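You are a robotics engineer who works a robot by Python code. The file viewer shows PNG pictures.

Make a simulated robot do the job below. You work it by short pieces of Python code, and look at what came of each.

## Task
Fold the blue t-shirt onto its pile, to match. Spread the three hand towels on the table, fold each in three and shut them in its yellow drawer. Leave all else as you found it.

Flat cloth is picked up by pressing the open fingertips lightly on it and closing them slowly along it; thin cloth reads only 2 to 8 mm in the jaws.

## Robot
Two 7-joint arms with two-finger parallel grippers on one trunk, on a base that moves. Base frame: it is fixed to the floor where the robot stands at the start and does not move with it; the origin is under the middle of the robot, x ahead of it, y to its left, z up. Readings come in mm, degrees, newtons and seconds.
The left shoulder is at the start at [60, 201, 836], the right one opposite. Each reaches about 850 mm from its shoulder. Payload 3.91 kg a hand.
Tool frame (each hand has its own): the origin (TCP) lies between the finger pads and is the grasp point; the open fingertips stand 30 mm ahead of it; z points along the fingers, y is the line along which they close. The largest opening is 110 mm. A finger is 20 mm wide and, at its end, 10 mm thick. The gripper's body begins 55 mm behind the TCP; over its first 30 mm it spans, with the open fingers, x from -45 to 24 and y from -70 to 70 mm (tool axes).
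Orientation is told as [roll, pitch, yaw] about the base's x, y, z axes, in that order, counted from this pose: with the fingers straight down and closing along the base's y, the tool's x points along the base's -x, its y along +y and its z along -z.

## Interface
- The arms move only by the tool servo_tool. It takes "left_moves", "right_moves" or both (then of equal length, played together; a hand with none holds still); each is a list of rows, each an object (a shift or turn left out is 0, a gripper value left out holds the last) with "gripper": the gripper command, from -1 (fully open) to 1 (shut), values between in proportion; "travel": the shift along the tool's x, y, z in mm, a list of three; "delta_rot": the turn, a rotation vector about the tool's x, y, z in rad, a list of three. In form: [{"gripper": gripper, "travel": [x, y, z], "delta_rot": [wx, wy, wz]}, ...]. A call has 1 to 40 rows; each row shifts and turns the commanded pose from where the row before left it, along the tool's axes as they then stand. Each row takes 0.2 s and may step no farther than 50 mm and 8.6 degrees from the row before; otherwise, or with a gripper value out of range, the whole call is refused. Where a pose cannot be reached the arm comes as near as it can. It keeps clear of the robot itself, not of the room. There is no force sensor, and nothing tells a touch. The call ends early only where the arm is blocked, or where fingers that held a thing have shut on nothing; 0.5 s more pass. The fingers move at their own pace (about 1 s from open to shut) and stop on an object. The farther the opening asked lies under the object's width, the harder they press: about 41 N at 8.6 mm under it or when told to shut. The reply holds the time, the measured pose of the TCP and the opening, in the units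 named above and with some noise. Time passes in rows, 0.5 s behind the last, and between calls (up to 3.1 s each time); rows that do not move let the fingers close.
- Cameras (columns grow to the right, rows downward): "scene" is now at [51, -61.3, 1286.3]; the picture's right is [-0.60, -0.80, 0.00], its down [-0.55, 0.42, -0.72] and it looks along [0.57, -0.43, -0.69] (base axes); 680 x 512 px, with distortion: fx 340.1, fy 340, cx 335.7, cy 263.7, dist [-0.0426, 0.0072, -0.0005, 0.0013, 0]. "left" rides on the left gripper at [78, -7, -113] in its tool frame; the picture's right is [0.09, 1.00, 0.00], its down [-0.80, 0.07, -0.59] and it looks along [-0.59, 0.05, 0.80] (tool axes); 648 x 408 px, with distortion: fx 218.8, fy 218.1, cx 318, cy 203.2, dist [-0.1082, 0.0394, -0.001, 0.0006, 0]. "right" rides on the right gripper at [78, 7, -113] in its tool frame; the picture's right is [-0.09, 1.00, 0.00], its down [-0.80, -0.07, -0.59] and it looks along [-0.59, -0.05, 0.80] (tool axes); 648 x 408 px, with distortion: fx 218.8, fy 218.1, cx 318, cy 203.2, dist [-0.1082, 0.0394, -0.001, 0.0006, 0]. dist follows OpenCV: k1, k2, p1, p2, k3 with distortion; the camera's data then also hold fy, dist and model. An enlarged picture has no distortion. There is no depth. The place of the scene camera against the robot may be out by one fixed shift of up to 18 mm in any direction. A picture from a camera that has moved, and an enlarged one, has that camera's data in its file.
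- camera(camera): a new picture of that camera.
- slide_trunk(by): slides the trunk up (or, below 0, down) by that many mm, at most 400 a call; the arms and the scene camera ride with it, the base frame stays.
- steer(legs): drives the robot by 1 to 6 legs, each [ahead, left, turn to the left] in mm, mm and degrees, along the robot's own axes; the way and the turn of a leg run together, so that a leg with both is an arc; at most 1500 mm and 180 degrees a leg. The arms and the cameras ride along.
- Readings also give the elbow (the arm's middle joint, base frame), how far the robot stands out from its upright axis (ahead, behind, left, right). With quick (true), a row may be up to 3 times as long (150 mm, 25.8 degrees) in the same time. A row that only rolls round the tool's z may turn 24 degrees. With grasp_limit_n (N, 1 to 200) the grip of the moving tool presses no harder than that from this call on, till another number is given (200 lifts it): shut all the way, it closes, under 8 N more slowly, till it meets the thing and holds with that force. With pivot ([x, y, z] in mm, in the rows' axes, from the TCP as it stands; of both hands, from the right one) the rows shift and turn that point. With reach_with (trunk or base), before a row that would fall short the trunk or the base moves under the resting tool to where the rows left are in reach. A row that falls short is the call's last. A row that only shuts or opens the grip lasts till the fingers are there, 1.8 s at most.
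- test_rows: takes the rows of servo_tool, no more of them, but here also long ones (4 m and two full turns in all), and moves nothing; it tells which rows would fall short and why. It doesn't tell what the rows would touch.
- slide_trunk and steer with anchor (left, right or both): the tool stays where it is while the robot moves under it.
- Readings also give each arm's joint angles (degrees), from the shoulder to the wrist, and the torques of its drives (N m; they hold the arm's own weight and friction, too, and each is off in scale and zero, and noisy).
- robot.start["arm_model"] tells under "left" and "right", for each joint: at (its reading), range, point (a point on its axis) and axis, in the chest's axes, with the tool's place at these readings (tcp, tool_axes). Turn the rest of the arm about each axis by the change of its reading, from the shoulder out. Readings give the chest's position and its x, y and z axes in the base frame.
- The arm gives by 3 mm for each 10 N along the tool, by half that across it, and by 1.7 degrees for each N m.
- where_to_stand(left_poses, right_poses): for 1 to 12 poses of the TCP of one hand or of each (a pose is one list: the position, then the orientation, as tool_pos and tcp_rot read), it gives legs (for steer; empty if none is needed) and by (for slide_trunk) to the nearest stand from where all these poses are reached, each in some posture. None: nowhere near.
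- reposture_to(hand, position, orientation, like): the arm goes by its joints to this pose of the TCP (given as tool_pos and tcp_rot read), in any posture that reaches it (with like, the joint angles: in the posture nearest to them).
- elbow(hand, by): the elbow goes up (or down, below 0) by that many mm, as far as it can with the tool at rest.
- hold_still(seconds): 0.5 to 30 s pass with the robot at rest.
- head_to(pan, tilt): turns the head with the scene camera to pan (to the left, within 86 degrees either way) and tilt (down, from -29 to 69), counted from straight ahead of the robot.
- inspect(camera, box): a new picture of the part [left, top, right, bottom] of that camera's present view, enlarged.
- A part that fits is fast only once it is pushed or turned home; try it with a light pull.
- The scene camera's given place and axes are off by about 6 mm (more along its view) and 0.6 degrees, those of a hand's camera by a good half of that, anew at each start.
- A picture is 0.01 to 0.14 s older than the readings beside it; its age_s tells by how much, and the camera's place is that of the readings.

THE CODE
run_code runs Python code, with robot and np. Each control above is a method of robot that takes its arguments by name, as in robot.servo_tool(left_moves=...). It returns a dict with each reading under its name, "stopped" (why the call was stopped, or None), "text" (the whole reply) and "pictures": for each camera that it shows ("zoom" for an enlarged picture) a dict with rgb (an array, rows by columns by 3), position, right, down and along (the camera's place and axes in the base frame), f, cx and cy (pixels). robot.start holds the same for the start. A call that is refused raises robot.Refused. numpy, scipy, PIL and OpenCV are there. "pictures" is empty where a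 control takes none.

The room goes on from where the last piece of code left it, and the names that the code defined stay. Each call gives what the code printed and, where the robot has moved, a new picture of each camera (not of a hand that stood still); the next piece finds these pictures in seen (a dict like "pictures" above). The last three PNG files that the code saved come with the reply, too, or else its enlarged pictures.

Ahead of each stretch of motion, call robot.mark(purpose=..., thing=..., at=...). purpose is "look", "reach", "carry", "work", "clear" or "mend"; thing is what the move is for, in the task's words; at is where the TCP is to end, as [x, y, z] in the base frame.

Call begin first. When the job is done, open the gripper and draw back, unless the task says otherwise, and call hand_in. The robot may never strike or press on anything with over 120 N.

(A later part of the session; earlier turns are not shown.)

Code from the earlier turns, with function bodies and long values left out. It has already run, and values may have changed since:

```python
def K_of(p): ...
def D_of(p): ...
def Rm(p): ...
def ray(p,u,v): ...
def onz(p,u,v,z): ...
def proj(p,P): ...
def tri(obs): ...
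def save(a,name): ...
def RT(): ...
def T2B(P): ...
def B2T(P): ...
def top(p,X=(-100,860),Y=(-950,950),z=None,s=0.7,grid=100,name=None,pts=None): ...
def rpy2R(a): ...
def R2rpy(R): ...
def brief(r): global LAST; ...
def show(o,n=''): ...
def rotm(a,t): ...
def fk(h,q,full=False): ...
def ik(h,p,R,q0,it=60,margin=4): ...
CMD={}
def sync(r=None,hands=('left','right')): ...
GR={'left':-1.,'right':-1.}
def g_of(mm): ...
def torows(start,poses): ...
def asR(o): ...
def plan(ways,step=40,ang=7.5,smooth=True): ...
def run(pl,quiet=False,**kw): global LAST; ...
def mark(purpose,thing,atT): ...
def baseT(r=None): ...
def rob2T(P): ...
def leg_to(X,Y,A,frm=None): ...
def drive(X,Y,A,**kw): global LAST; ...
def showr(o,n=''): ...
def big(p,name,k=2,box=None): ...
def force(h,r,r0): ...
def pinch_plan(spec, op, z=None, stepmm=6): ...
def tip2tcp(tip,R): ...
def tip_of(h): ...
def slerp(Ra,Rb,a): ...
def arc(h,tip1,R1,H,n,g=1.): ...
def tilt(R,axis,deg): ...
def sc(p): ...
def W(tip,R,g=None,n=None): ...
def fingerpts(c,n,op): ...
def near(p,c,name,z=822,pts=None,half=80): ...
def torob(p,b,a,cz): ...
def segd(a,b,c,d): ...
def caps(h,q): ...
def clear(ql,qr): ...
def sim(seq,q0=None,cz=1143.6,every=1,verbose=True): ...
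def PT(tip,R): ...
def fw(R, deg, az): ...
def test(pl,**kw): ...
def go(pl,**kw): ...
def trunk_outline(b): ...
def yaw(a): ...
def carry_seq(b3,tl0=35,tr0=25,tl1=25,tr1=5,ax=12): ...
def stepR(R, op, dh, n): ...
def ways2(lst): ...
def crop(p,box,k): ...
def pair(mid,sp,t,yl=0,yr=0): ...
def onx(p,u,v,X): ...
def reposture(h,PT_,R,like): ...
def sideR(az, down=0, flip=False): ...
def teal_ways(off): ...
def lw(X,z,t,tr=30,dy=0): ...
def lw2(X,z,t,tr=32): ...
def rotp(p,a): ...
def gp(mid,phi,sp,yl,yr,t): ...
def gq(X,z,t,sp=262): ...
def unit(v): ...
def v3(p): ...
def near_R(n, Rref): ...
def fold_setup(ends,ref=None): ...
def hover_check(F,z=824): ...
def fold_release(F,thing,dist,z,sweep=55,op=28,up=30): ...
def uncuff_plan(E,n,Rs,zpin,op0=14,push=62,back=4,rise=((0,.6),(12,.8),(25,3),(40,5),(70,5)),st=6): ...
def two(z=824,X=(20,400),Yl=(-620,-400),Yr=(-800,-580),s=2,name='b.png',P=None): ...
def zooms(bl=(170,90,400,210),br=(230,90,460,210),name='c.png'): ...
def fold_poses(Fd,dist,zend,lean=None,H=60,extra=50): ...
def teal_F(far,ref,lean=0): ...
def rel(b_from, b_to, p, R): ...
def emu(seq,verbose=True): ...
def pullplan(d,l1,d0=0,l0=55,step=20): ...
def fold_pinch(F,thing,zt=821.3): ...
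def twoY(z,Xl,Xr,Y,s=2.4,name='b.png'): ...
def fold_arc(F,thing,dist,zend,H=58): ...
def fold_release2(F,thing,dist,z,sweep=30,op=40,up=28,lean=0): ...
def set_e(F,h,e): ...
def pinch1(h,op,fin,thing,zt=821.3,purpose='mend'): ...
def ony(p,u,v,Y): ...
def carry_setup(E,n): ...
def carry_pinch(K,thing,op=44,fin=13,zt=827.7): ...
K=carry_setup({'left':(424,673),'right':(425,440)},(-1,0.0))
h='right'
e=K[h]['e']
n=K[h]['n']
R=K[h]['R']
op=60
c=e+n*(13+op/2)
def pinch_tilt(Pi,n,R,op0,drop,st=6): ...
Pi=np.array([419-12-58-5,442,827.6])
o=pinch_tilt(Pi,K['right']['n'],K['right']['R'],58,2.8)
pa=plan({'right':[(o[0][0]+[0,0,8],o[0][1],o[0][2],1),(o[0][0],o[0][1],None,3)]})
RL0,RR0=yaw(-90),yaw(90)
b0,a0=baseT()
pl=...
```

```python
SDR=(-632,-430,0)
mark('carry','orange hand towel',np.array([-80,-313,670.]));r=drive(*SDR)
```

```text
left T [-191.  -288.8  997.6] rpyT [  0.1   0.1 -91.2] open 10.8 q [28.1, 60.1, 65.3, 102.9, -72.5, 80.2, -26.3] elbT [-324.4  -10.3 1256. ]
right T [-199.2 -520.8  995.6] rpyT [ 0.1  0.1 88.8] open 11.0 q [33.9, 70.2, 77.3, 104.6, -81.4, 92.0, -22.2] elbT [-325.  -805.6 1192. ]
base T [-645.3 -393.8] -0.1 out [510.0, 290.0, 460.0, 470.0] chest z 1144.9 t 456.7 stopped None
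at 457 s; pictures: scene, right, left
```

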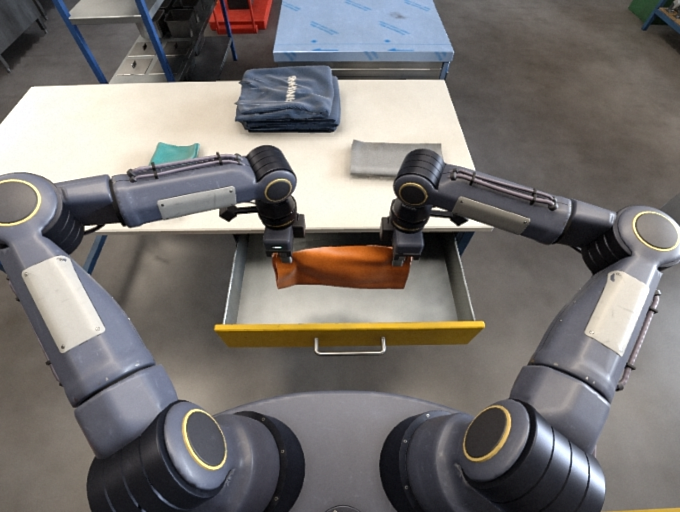

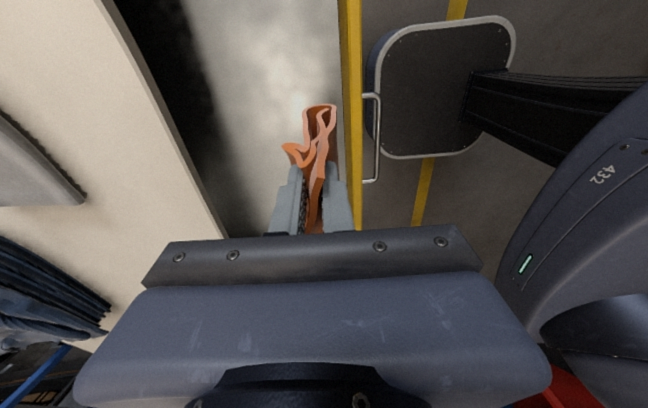

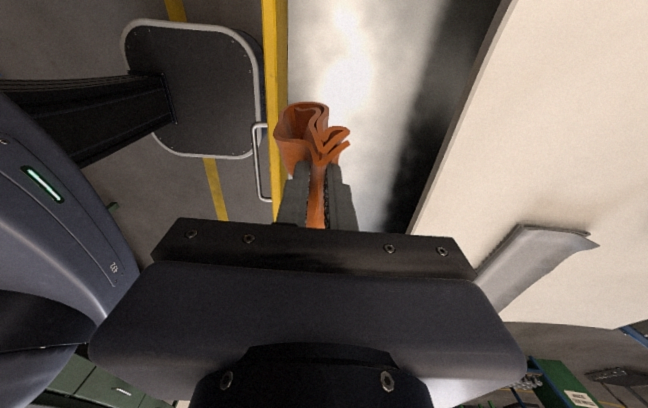

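```python
print('table edge',B2T(onz(seen['left'],480,100,820)),B2T(onz(seen['right'],140,110,820)),'front',B2T(onz(seen['left'],275,50,750)),B2T(onz(seen['right'],350,50,750)))
def lay_plan(Yl,Yr,zf,x0=-205,x1=-112,dxr=-6,L=95):
    ws={}
    for h,Y,R,dx in(('left',Yl,RL0,0),('right',Yr,RR0,dxr)):
        ws[h]=[W((x0+dx/2-2,Y,zf+L+25),R),W((x0+dx/2+6,Y,zf+L-8),R,None,2),W((x0+dx/2+33,Y,zf+L*.58),R,None,3),W((x1+dx-25,Y,zf+28),R,None,3),W((x1+dx,Y,zf+17),R,None,3)]
    return plan(ws,step=38)
pl=lay_plan(-304,-537,627)
mark('carry','orange hand towel',pl['left'][-1][0]);r=go(pl)
zooms((200,90,430,210),(200,90,430,210))
```

```text
table edge [  16.2 -245.9  820. ] [  30.6 -564.9  820. ] front [-255.1 -214.   750. ] [-251.9 -593.9  750. ]
rows 18 every row is in reach
left T [-112.4 -304.3  674.4] rpyT [  0.1   0.  -90.2] open 10.8 q [22.5, 99.5, 41.8, 64.5, -94.1, 57.2, -37.8] elbT [-275.1  -96.3 1050. ]
right T [-118.1 -535.7  675. ] rpyT [ 0.2  0.1 89.7] open 11.0 q [32.7, 102.6, 52.6, 67.4, -105.5, 64.8, -42.5] elbT [-311.4 -742.6 1015. ]
base T [-645.1 -393.5] -0.1 out [590.0, 290.0, 380.0, 420.0] chest z 1145.5 t 460.9 stopped None
err {'left': array([-0.4, -0.3,  0.4]), 'right': array([-0.1,  1.3,  1. ])}
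at 461 s; pictures: scene, right, left, c.png
```

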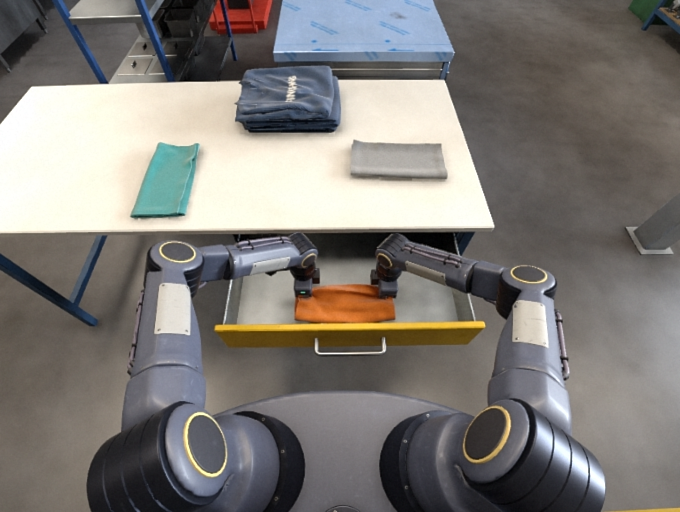

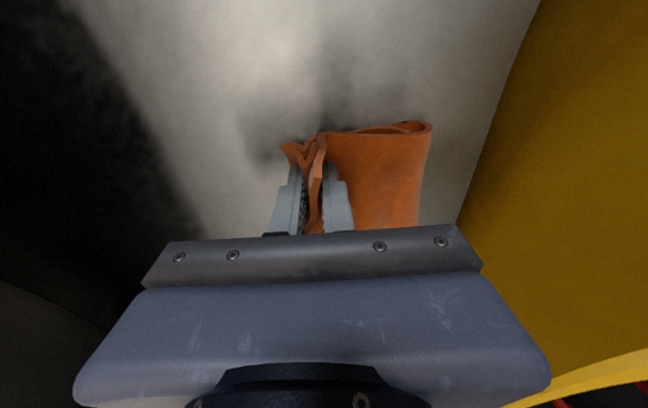

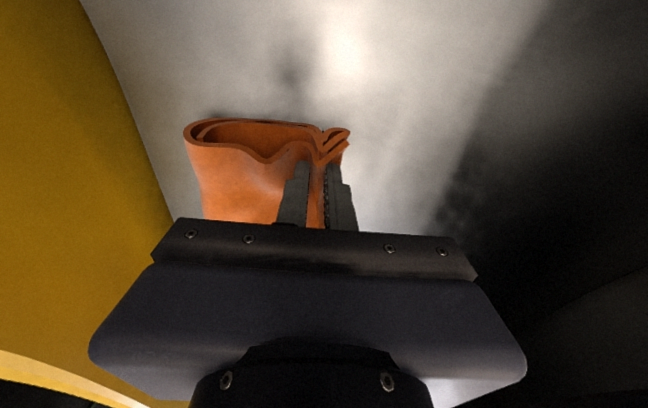

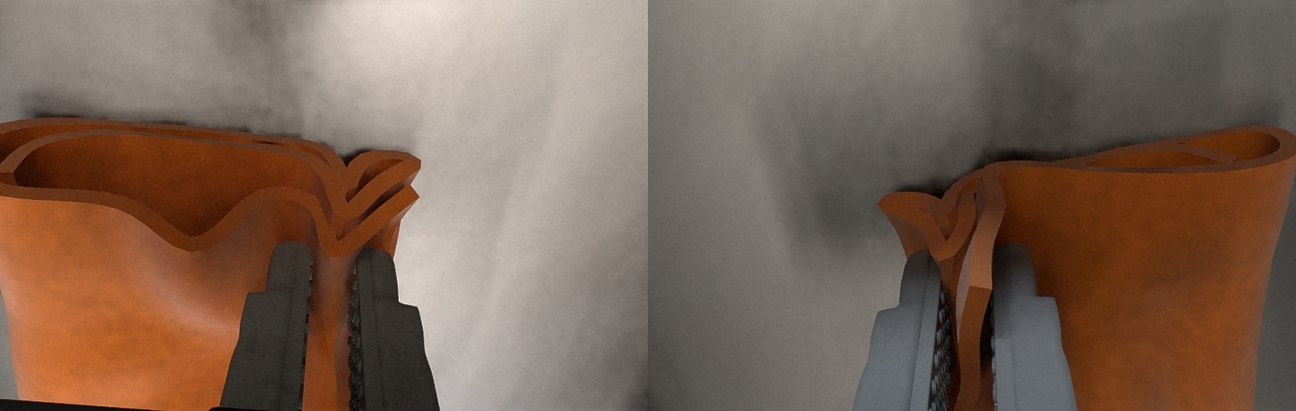

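```python
def release_plan(ops,z,n=np.array([1.,0,0]),k=7,op0=11):
    out={}
    for h in ops:
        p0,R=CMD[h];o=[]
        for i in range(k+1):
            a=max(0,i)/k;p=p0.copy();p[2]=z+30 if i else (p0[2]+z+30)/2
            o.append((p+n*(ops[h]-op0)/2*a,R,g_of(op0+(ops[h]-op0)*a) if i else GR[h]))
        out[h]=o
    return out
pl=release_plan({'left':54,'right':66},640.5)
mark('work','orange hand towel',pl['left'][-1][0]);r=go(pl)
zooms((200,90,430,210),(200,90,430,210))
```

```text
rows 8 every row is in reach
left T [ -90.3 -303.7  671.5] rpyT [ -0.2   0.  -90.2] open 54.2 q [20.9, 101.7, 44.1, 57.1, -92.2, 58.7, -43.5] elbT [-273.9 -109.6 1040. ]
right T [ -90.8 -535.8  672.6] rpyT [ 0.8 -0.1 90. ] open 66.7 q [29.5, 104.6, 55.3, 58.4, -102.9, 65.5, -49.2] elbT [-303.2 -722.1 1010. ]
base T [-645.1 -393.5] -0.1 out [610.0, 290.0, 370.0, 400.0] chest z 1145.3 t 463.2 stopped None
err {'left': array([0.2, 0.3, 1. ]), 'right': array([-0.3,  1.2,  2.1])}
at 463 s; pictures: scene, right, left, c.png
```

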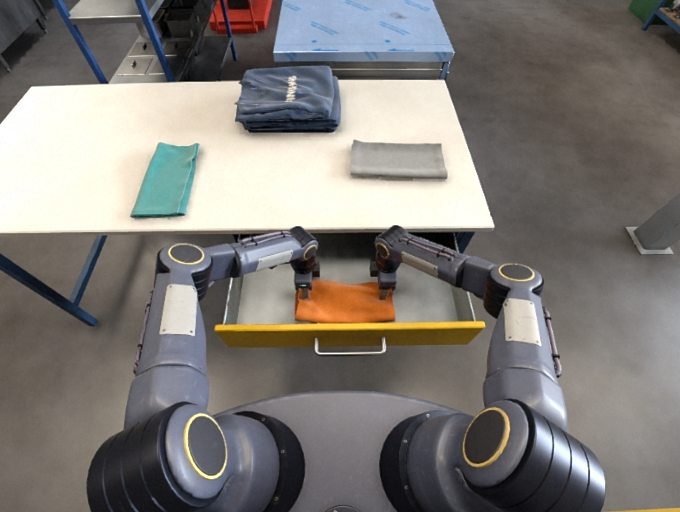

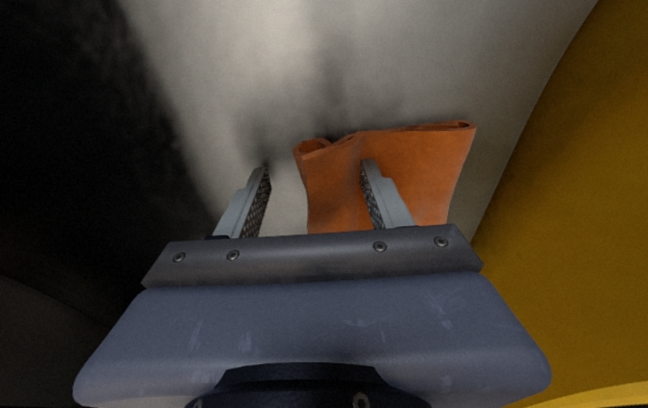

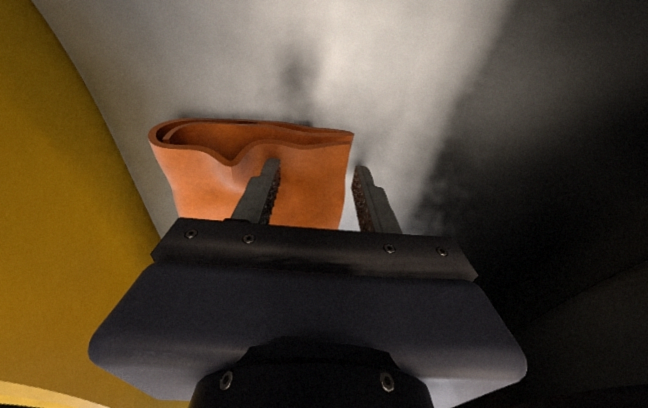

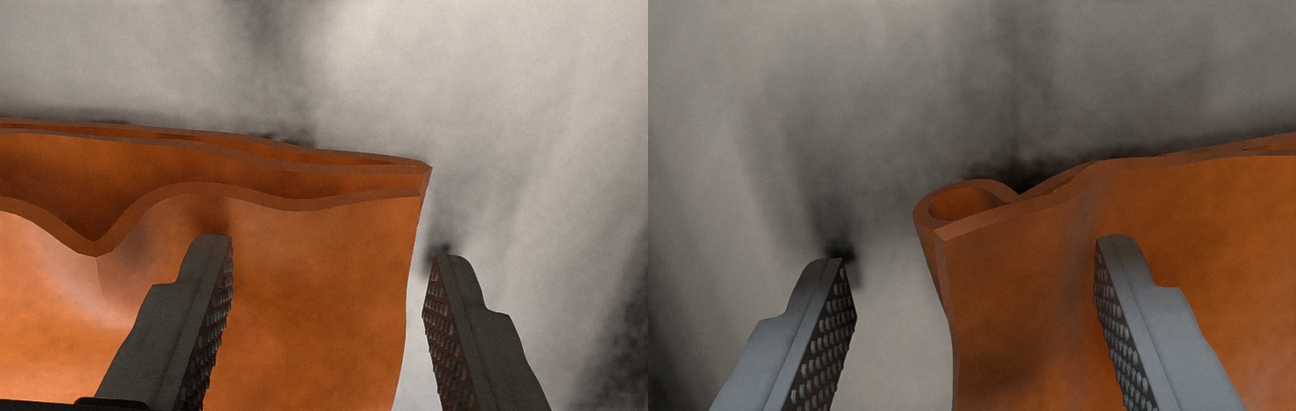

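```python
pl=plan({h:[(CMD[h][0]+[-2,0,18],None,None,2),(CMD[h][0]+[-14,0,55],None,None,2)] for h in('left','right')},step=30)
mark('clear','orange hand towel',pl['left'][-1][0]);r=go(pl)
two(z=640,X=(-250,-20),Yl=(-400,-240),Yr=(-600,-440),s=3);zooms((160,70,390,190),(240,70,470,190))
zs=robot.inspect(camera='scene',box=[275,255,415,345])['pictures']['zoom'];save(zs['rgb'],'a.png')
```

```text
rows 4 every row is in reach
left T [-104.4 -303.6  725.1] rpyT [ -0.1   0.  -90.1] open 54.2 q [22.7, 94.1, 45.3, 69.5, -92.5, 61.9, -37.0] elbT [-272.   -82.8 1078. ]
right T [-104.5 -535.8  725.4] rpyT [ 0.2 -0.1 89.9] open 66.5 q [32.1, 98.0, 56.4, 70.8, -102.8, 69.7, -42.8] elbT [-304.5 -750.9 1040. ]
base T [-645.1 -393.5] -0.1 out [600.0, 290.0, 400.0, 420.0] chest z 1145.6 t 465.1 stopped None
err {'left': array([ 0.1,  0.4, -0.4]), 'right': array([-0. ,  1.2, -0.1])}
at 465 s; pictures: scene, right, left, b.png, c.png, a.png
```

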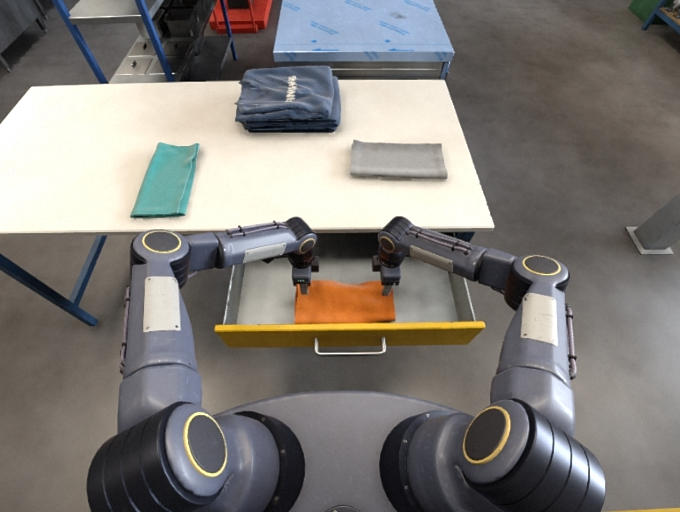

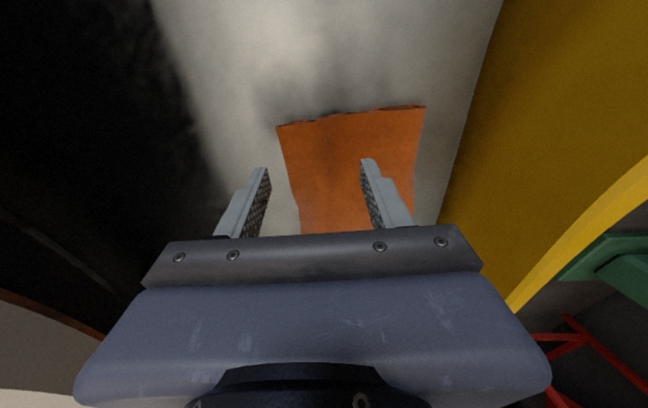

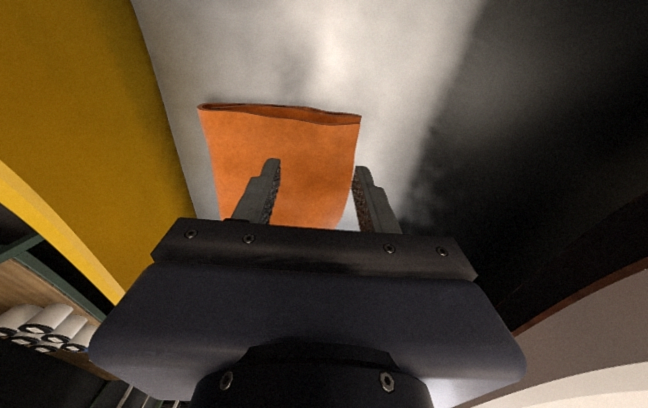

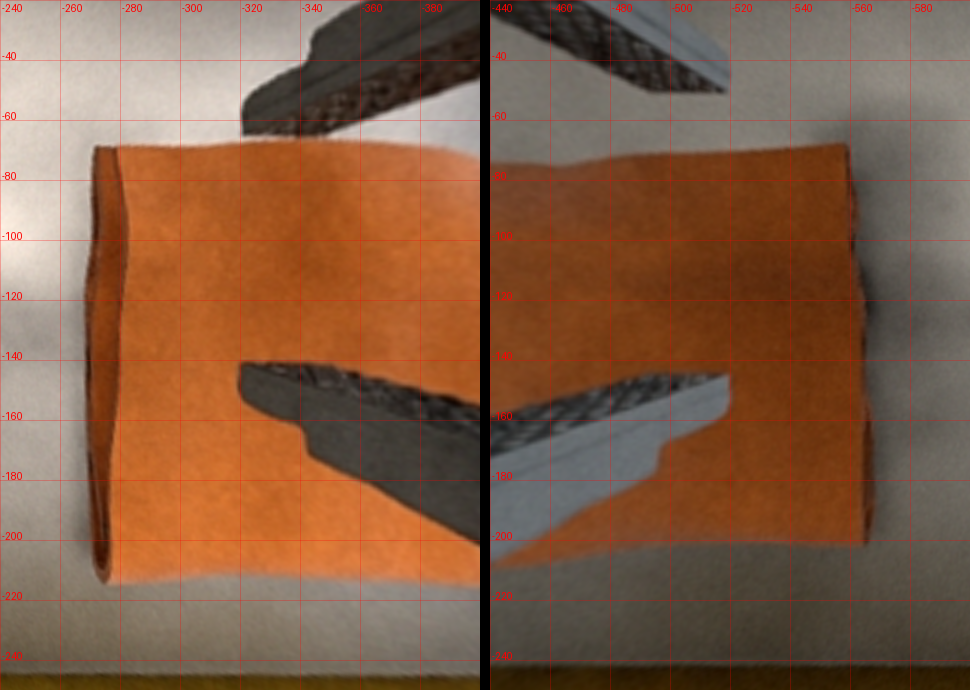

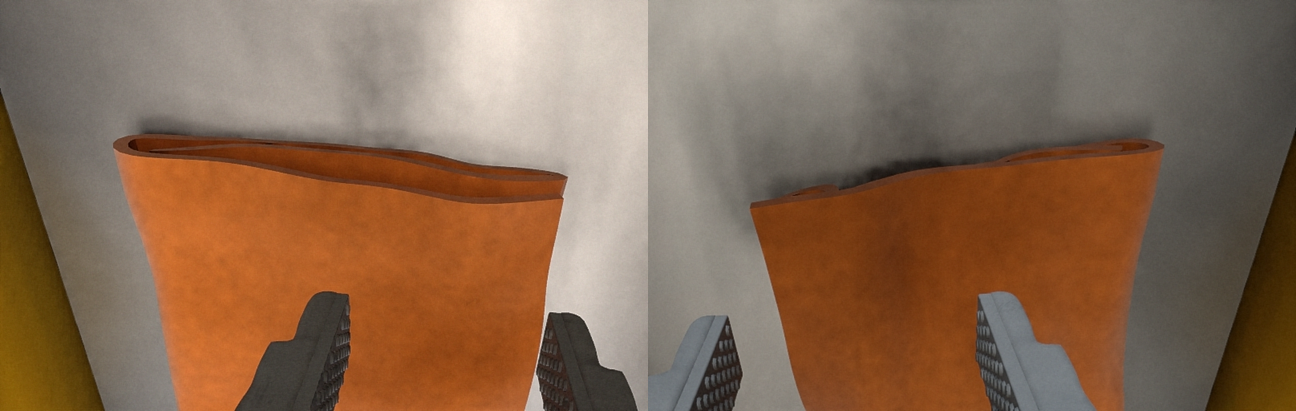

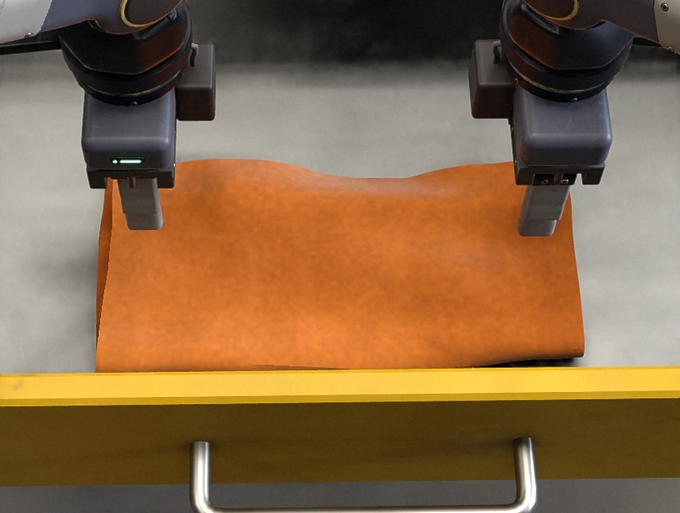

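```python
zl=robot.inspect(camera='left',box=[300,150,400,240])['pictures']['zoom'];zr=robot.inspect(camera='right',box=[255,105,355,160])['pictures']['zoom']
zs=robot.inspect(camera='scene',box=[305,265,390,315])['pictures']['zoom']
gam=lambda a,g=0.6:(255*(a/255.)**g).astype('u1')
save(gam(zl['rgb']),'a.png');save(gam(zr['rgb'],.5),'b.png');save(zs['rgb'],'c.png')
```

```text
at 465 s; pictures: a.png, b.png, c.png
```

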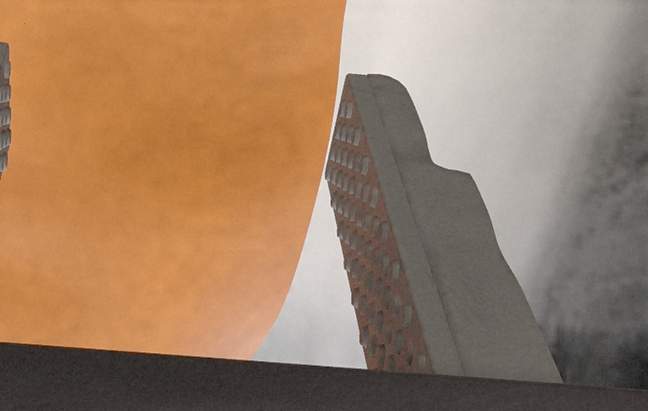

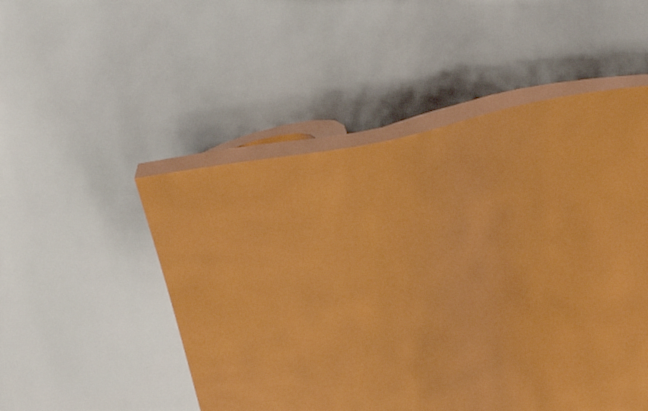

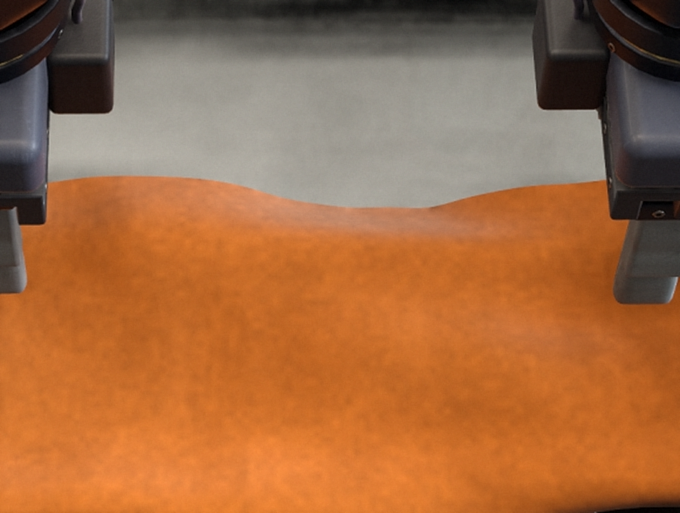

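```python
ps=robot.camera(camera='scene')['pictures']['scene']
zs=robot.inspect(camera='scene',box=[115,130,225,230])['pictures']['zoom'];top(sc(zs),X=(20,380),Y=(0,240),z=830,s=2.4,grid=20,name='a.png')
nT=unit(np.array([-0.03,1,0]));KT={'left':dict(e=v3((316,55)),n=nT,R=near_R(nT,yaw(180))),'right':dict(e=v3((82,42)),n=nT,R=near_R(nT,yaw(0)))}
def carry_pose(S,z=966,x=447,w=117):
    return {h:rel((0,0,0),S,tip2tcp(np.array([x,s*w,z]),R),R) for h,s,R in(('left',1,RL0),('right',-1,RR0))}
bb,aa=baseT();B0=(bb[0],bb[1],aa)
for S in[(-320,230,-25),(-300,290,-35),(-340,130,-15)]:
    P1={h:(tip2tcp(KT[h]['e']+nT*42+[0,0,875],KT[h]['R']),KT[h]['R']) for h in KT};P2={h:(P1[h][0]-[0,0,47],P1[h][1]) for h in KT};P3={h:(P1[h][0]+[0,40,60],P1[h][1]) for h in KT}
    C=carry_pose(S);mid={h:((P3[h][0]+C[h][0])/2,slerp(P3[h][1],C[h][1],.5)) for h in C}
    seq=[(B0,{h:(CMD[h][0]+[-20,0,185],CMD[h][1]) for h in CMD}),(S,P1),(S,P2),(S,P3),(S,mid),(S,C)]
    print(S,{h:rel(S,(0,0,0),*P1[h])[0] for h in P1});emu(seq);q,w=sim(seq,verbose=False);print(q,w)
```

```text
(-320, 230, -25) {'left': array([631.5, 147.7, 905. ]), 'right': array([424.9,  37. , 905. ])}
every row is in reach
{'left': array([ 28.1,  58. ,  63.3, 103.8, -70.9,  78. , -26.3]), 'right': array([ 34.1,  74.1,  80.6, 103.9, -84.1,  95.9, -22.6])} [np.float64(0.01355064901621667), np.float64(104.92405064878719)]
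(-300, 290, -35) {'left': array([614.3, 194.5, 905. ]), 'right': array([430.1,  49.6, 905. ])}
every row is in reach
{'left': array([ 28. ,  57.9,  63.1, 103.8, -70.8,  77.9, -26.4]), 'right': array([ 34.1,  73.8,  80.3, 103.9, -84. ,  95.6, -22.6])} [np.float64(0.011716611259900632), np.float64(114.64443998077977)]
(-340, 130, -15) {'left': array([641. , 137.6, 905. ]), 'right': array([418.3,  64.4, 905. ])}
every row is in reach
{'left': array([ 28. ,  57.9,  63.1, 103.8, -70.7,  77.9, -26.4]), 'right': array([ 34.2,  74.5,  80.9, 103.9, -84.4,  96.3, -22.5])} [np.float64(0.015417743812508633), np.float64(83.02517151507368)]
at 465 s; pictures: scene, a.png
```

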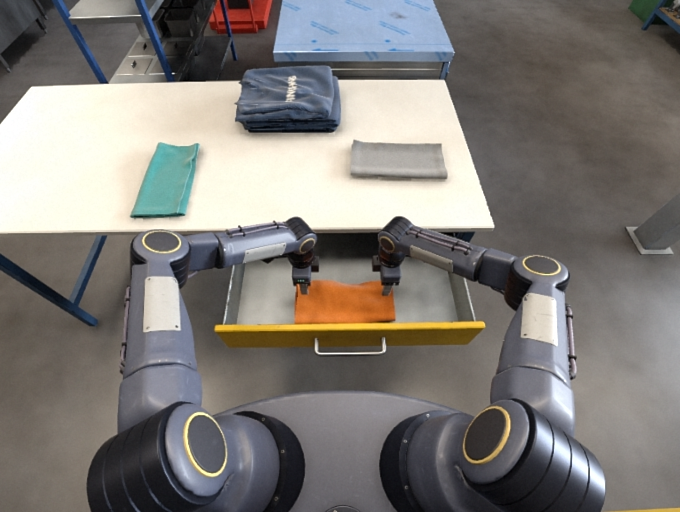

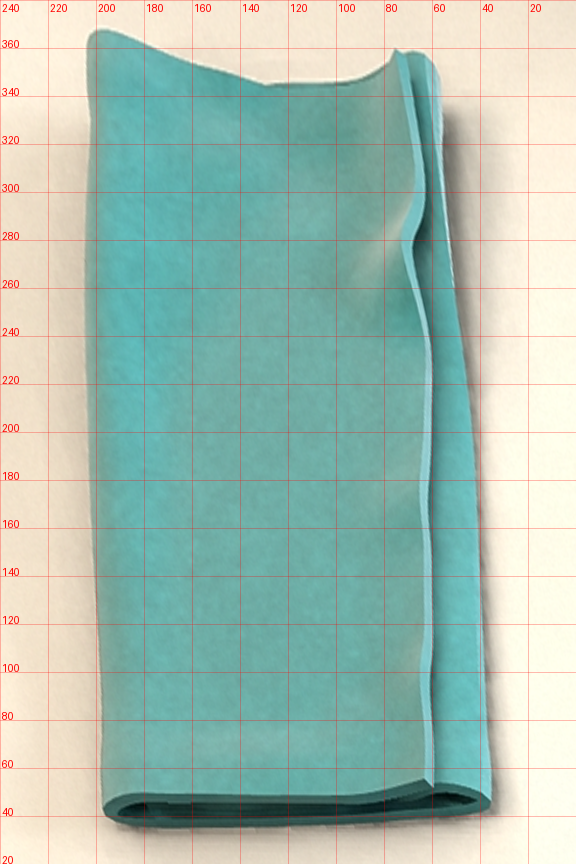

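```python
ST=(-315,250,-28);OPC=54
KT['left']['e']=v3((315,56));KT['right']['e']=v3((80,39))
pre={h:rel(ST,B0,tip2tcp(KT[h]['e']+nT*(13+OPC/2)+[0,0,872],KT[h]['R']),KT[h]['R']) for h in KT};print(pre['left'][0],pre['right'][0])
pl=plan({'left':[(CMD['left'][0]+[-12,10,150],slerp(CMD['left'][1],pre['left'][1],.15),None),(pre['left'][0],pre['left'][1],g_of(OPC))],
         'right':[(CMD['right'][0]+[-25,35,130],slerp(CMD['right'][1],pre['right'][1],.15),None),(pre['right'][0],pre['right'][1],g_of(OPC))]},step=40)
mark('reach','teal hand towel',KT['left']['e']+nT*40+[0,0,880]);r=go(pl,quiet=True)
r=drive(*ST)
twoY(830,(240,380),(20,160),(0,240),s=3)
```

```text
[ -17.4 -235.4  902. ] [-217.1 -360.4  902. ]
rows 12 every row is in reach
left T [313.8 113.6 902.4] rpyT [   0.     0.1 -176.2] open 54.2 q [21.6, 79.3, 58.2, 59.0, -80.7, 80.1, -115.9] elbT [ 157.6  381.9 1162. ]
right T [ 79.9  87.4 902.2] rpyT [0.1 0.  3.9] open 55.4 q [12.7, 90.1, 68.1, 95.1, -94.7, 88.0, 53.3] elbT [ -92.1 -173.6 1119. ]
base T [-322.2  237.1] -26.1 out [720.0, 290.0, 410.0, 330.0] chest z 1144.7 t 472.7 stopped None
at 473 s; pictures: scene, right, left, b.png
```

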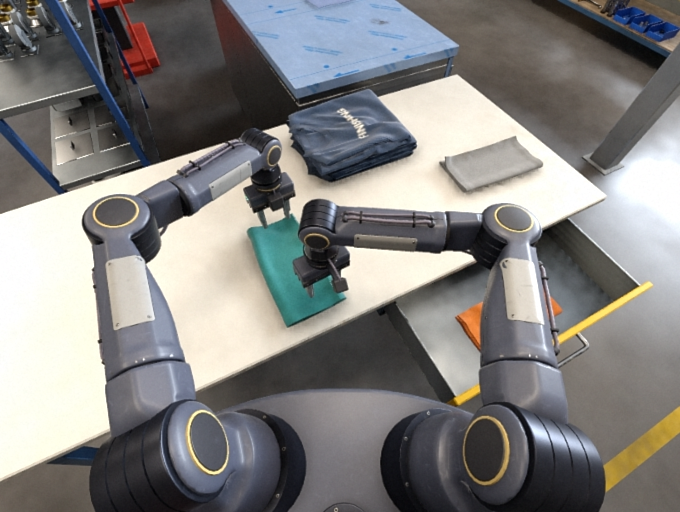

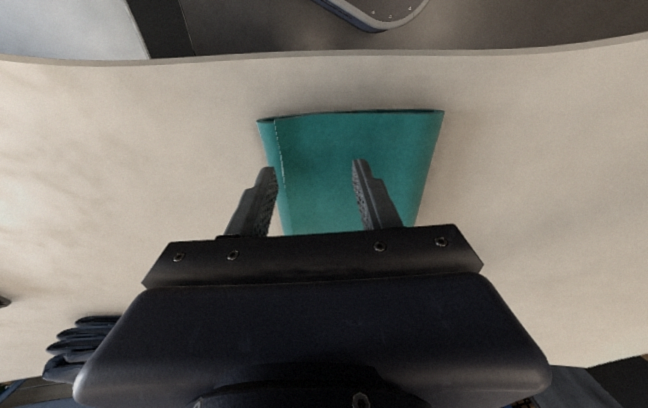

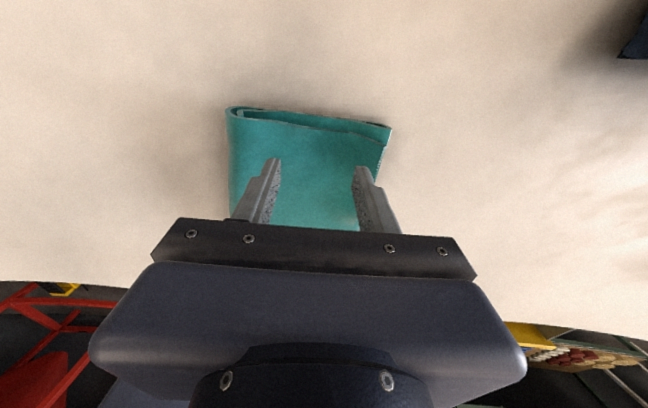

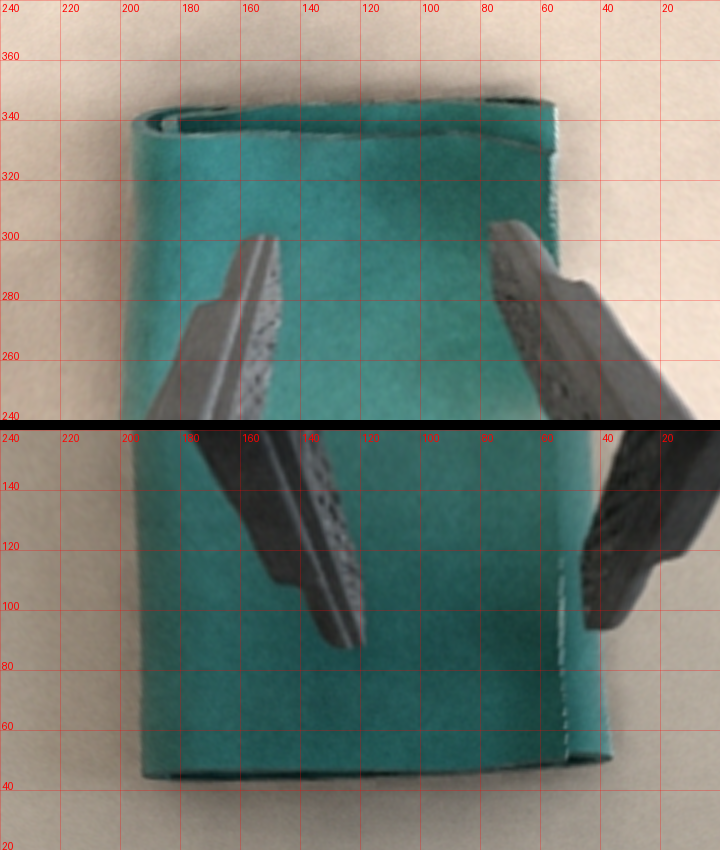

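```python
def carry_pinch2(K,thing,op,zt=827.6):
    # K[h]: e (point where the outer pad stands), n, R, drop
    O={h:pinch_tilt(K[h]['e']+K[h]['n']*(op+5)+[0,0,zt],K[h]['n'],K[h]['R'],op,K[h]['drop']) for h in K}
    pa=plan({h:[(O[h][0][0]+[0,0,20],O[h][0][1],O[h][0][2],2),(O[h][0][0],O[h][0][1],None,4)] for h in K},step=25)
    mark('reach',thing,O['left'][-1][0]);r=go({h:pa[h]+O[h] for h in K});return r
KT['left'].update(e=v3((311,70)),drop=0.3);KT['right'].update(e=v3((79,54.5)),drop=2.8)
r=carry_pinch2(KT,'teal hand towel',54)
zooms((200,90,430,210),(200,90,430,210))
```

```text
rows 16 every row is in reach
left T [309.5 117.  860.8] rpyT [  -0.1    0.1 -178.6] open 12.5 q [22.5, 82.2, 55.0, 59.1, -81.7, 75.7, -117.9] elbT [ 158.8  381.2 1144. ]
right T [ 78.3  99.6 858.4] rpyT [ 4.6 -0.4  1.7] open 9.6 q [15.1, 94.8, 65.1, 94.3, -97.8, 81.5, 54.3] elbT [ -97.2 -174.2 1088. ]
base T [-322.2  237.1] -26.1 out [710.0, 290.0, 410.0, 330.0] chest z 1144.8 t 476.6 stopped None
err {'left': array([-0.1, -0.7,  3.3]), 'right': array([ 0.7, -0.6,  1.7])}
at 477 s; pictures: scene, right, left, c.png
```

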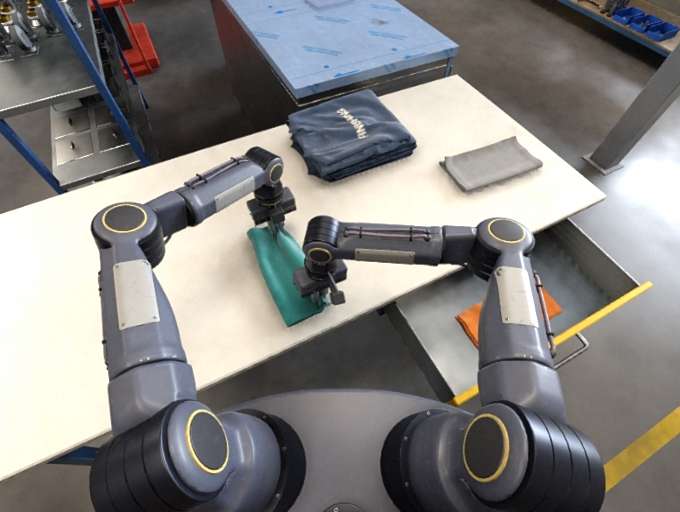

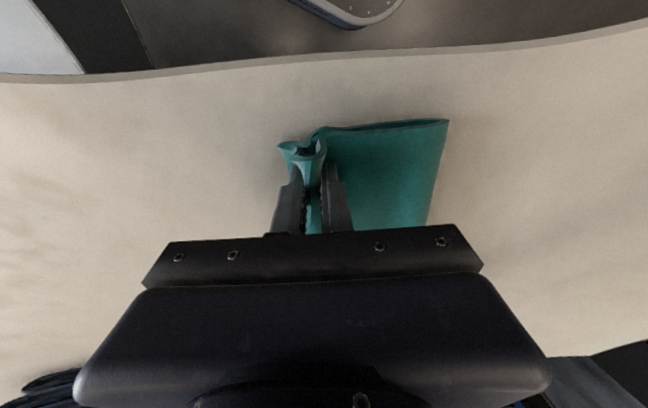

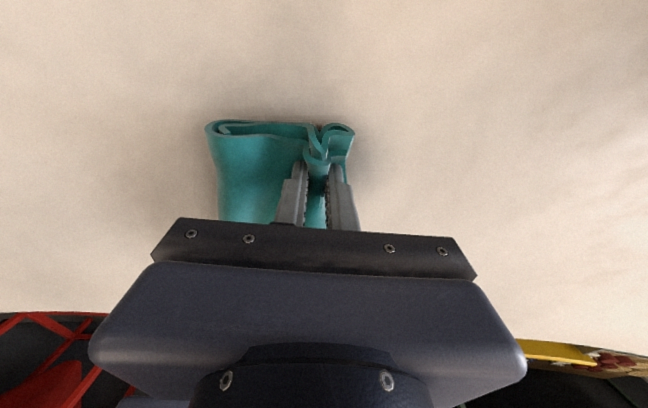

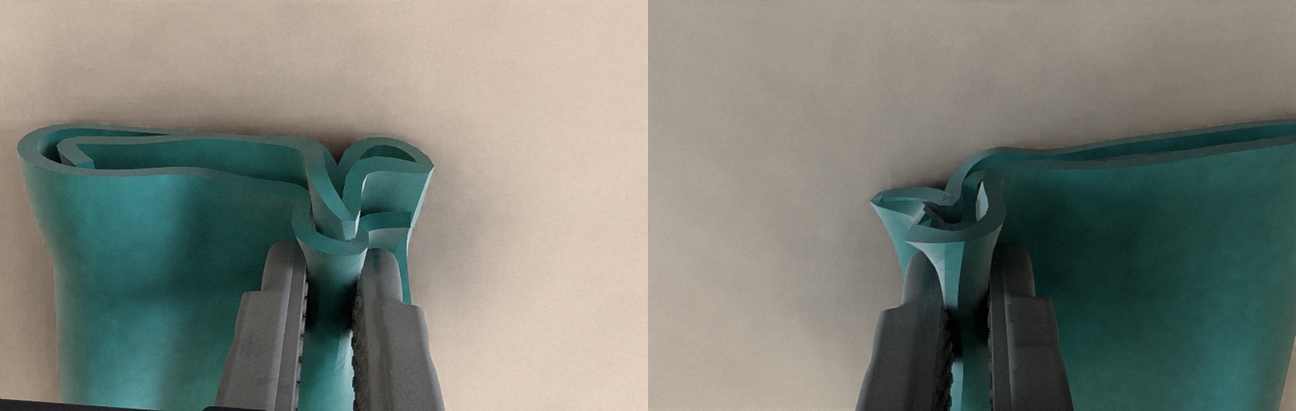

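```python
bb,aa=baseT();B0=(bb[0],bb[1],aa)
tl_,tr_=tip_of('left'),tip_of('right');m0=(tl_+tr_)/2;ang0=np.degrees(np.arctan2(*(tl_-tr_)[[1,0]]));wd=np.linalg.norm((tl_-tr_)[:2])/2+1
m1=rob2T([447,0,0]);ang1=90+aa;ws={'left':[],'right':[]}
for a,z,f in((0.0,868,.12),(.12,925,.35),(.55,955,.7),(1,960,1)):
    an=ang0+(ang1-ang0)*a;d=np.array([np.cos(np.radians(an)),np.sin(np.radians(an)),0]);m=(m0+(m1-m0)*f)*[1,1,0]+np.array([0,22,0])*(1-f)
    ws['left'].append(W(m+d*wd+[0,0,z-6*f],yaw(178.3+3.4+(aa-90+360-181.7)*a)));ws['right'].append(W(m-d*wd+[0,0,z+6*f],yaw(1.7+(aa+90-1.7)*a)))
pl=plan(ws,step=30);mark('carry','teal hand towel',pl['left'][-1][0]);print(m0,m1,ang0,ang1,wd);r=go(pl)
```

```text
[193.6 110.2 827.1] [79.2 40.5  0. ] 3.8141589641155256 63.9 117.2579983492826
rows 13 every row is in reach
left T [130.7 145.8 984.7] rpyT [   0.2   -0.3 -116.5] open 12.2 q [27.7, 58.1, 61.5, 104.8, -71.6, 75.6, -25.9] elbT [ 131.3  451.2 1266. ]
right T [ 27.6 -64.9 995.8] rpyT [ 0.3 -0.3 63.7] open 9.4 q [35.0, 75.8, 82.7, 104.3, -85.3, 98.0, -22.5] elbT [-206.8 -268.7 1158. ]
base T [-322.2  237.1] -26.1 out [500.0, 290.0, 460.0, 470.0] chest z 1144.4 t 479.7 stopped None
err {'left': array([-0.1,  0. ,  0.7]), 'right': array([-0.1, -0. , -0.2])}
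at 480 s; pictures: scene, right, left
```

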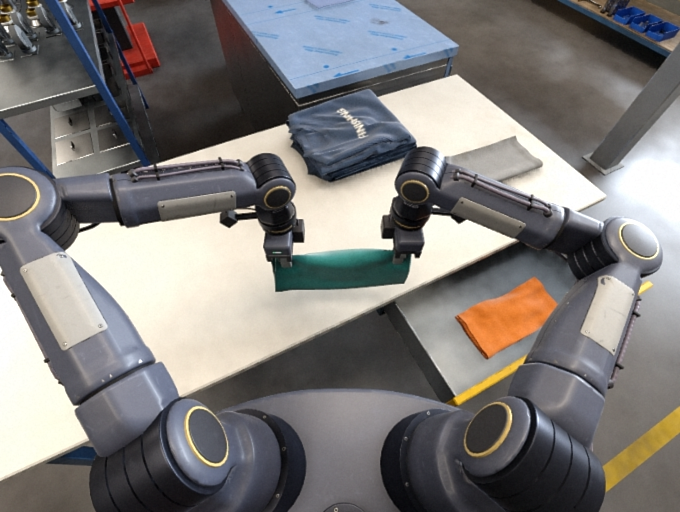

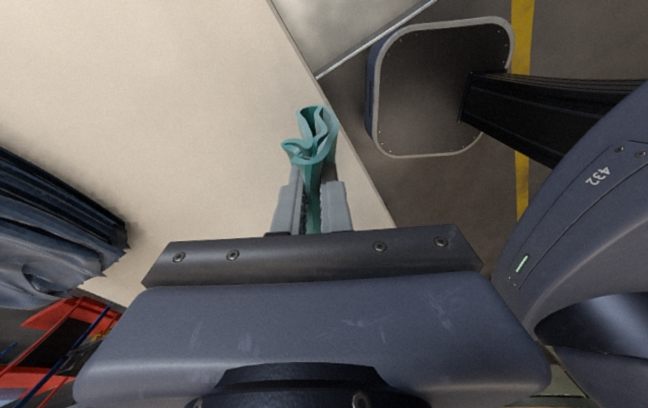

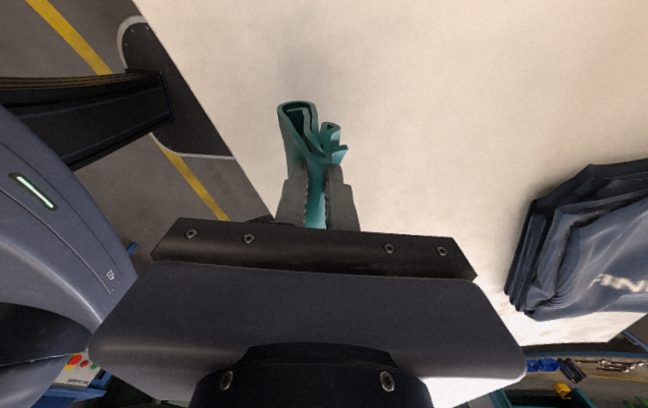

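```python
mark('carry','teal hand towel',np.array([-125,-301,690.]));r=drive(-642,-425,0)
zooms((240,70,400,200),(240,70,400,200))
ps=robot.camera(camera='scene')['pictures']['scene']
```

```text
left T [-191.9 -308.4  984.1] rpyT [  0.1   0.1 -90.8] open 12.2 q [27.4, 58.2, 61.2, 104.7, -71.6, 75.9, -25.5] elbT [-321.9  -34.6 1267. ]
right T [-194.2 -543.   996. ] rpyT [ 0.3 -0.2 89. ] open 9.4 q [35.0, 75.8, 82.7, 104.3, -85.4, 98.0, -22.3] elbT [-319.  -827.8 1158. ]
base T [-645.1 -418. ] -1.0 out [510.0, 290.0, 460.0, 470.0] chest z 1144.4 t 484.0 stopped None
at 484 s; pictures: scene, right, left, c.png
```

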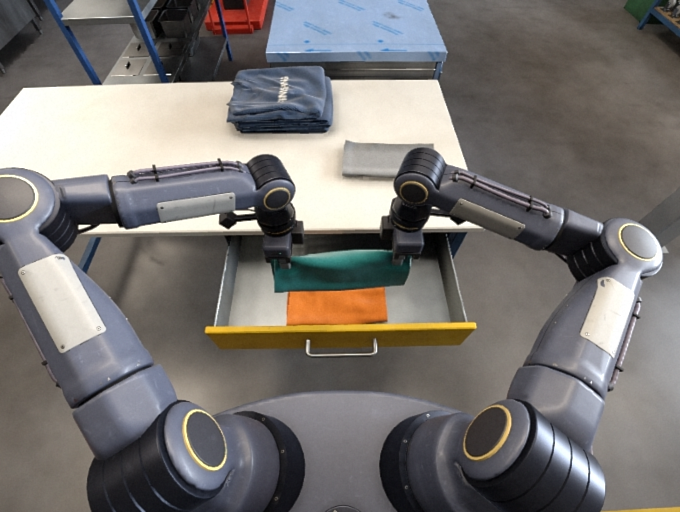

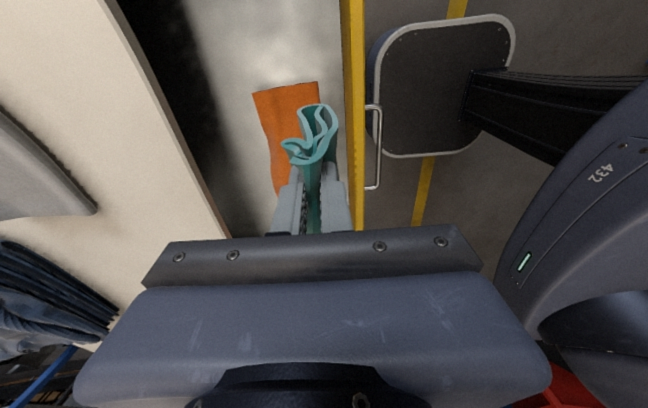

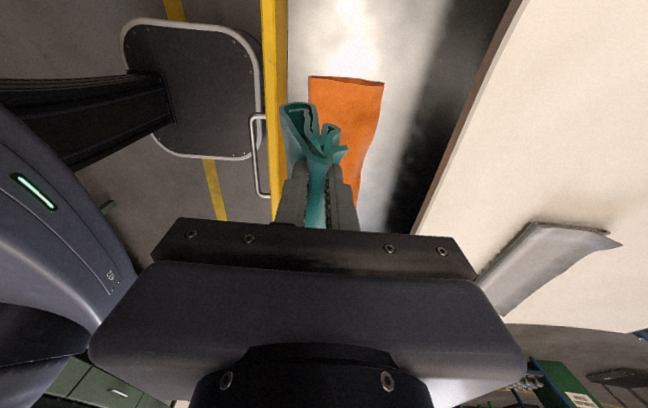

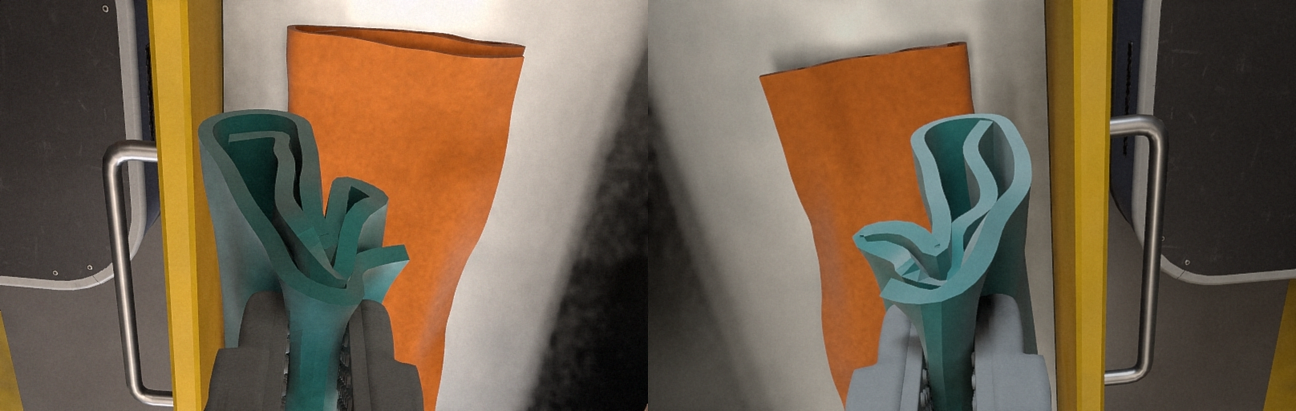

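```python
two(z=642,X=(-270,-20),Yl=(-500,-240),Yr=(-600,-380),s=2.2)
```

```text
at 484 s; pictures: b.png
```

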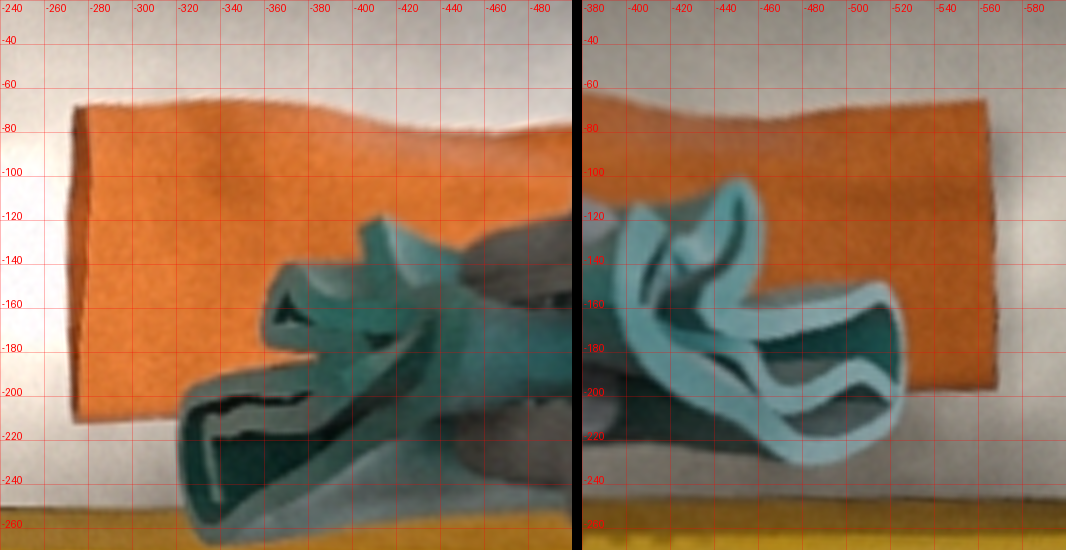

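```python
def lay_plan2(Ys,Ls,zf,x0):
    ws={}
    for h,R in(('left',RL0),('right',RR0)):
        Y,L,x=Ys[h],Ls[h],x0[h]
        ws[h]=[W((x,Y,zf+L+22),R),W((x+5,Y,zf+L-6),R,None,2),W((x+L*.45,Y,zf+36+(L-42)*.55),R,None,3),W((x+L-10,Y,zf+36),R,None,3)]
    return plan(ws,step=38)
pl=lay_plan2({'left':-304,'right':-539},{'left':76,'right':90},645,{'left':-205,'right':-207})
mark('carry','teal hand towel',pl['left'][-1][0]);r=go(pl)
zooms((200,80,430,210),(200,80,430,210))
```

```text
rows 14 every row is in reach
left T [-139.3 -304.   711.8] rpyT [ -0.1  -0.1 -90.3] open 12.2 q [26.2, 90.3, 38.9, 79.3, -93.7, 56.1, -31.1] elbT [-273.6  -81.2 1092. ]
right T [-127.5 -538.4  711. ] rpyT [-0.1 -0.2 89.9] open 9.4 q [34.5, 102.7, 58.9, 75.5, -110.3, 72.1, -38.2] elbT [-314.4 -772.9 1012. ]
base T [-645.1 -418. ] -1.0 out [570.0, 290.0, 420.0, 420.0] chest z 1144.9 t 488.4 stopped None
err {'left': array([-0.3, -0. ,  0.8]), 'right': array([-0.5,  0.6,  0. ])}
at 488 s; pictures: scene, right, left, c.png
```

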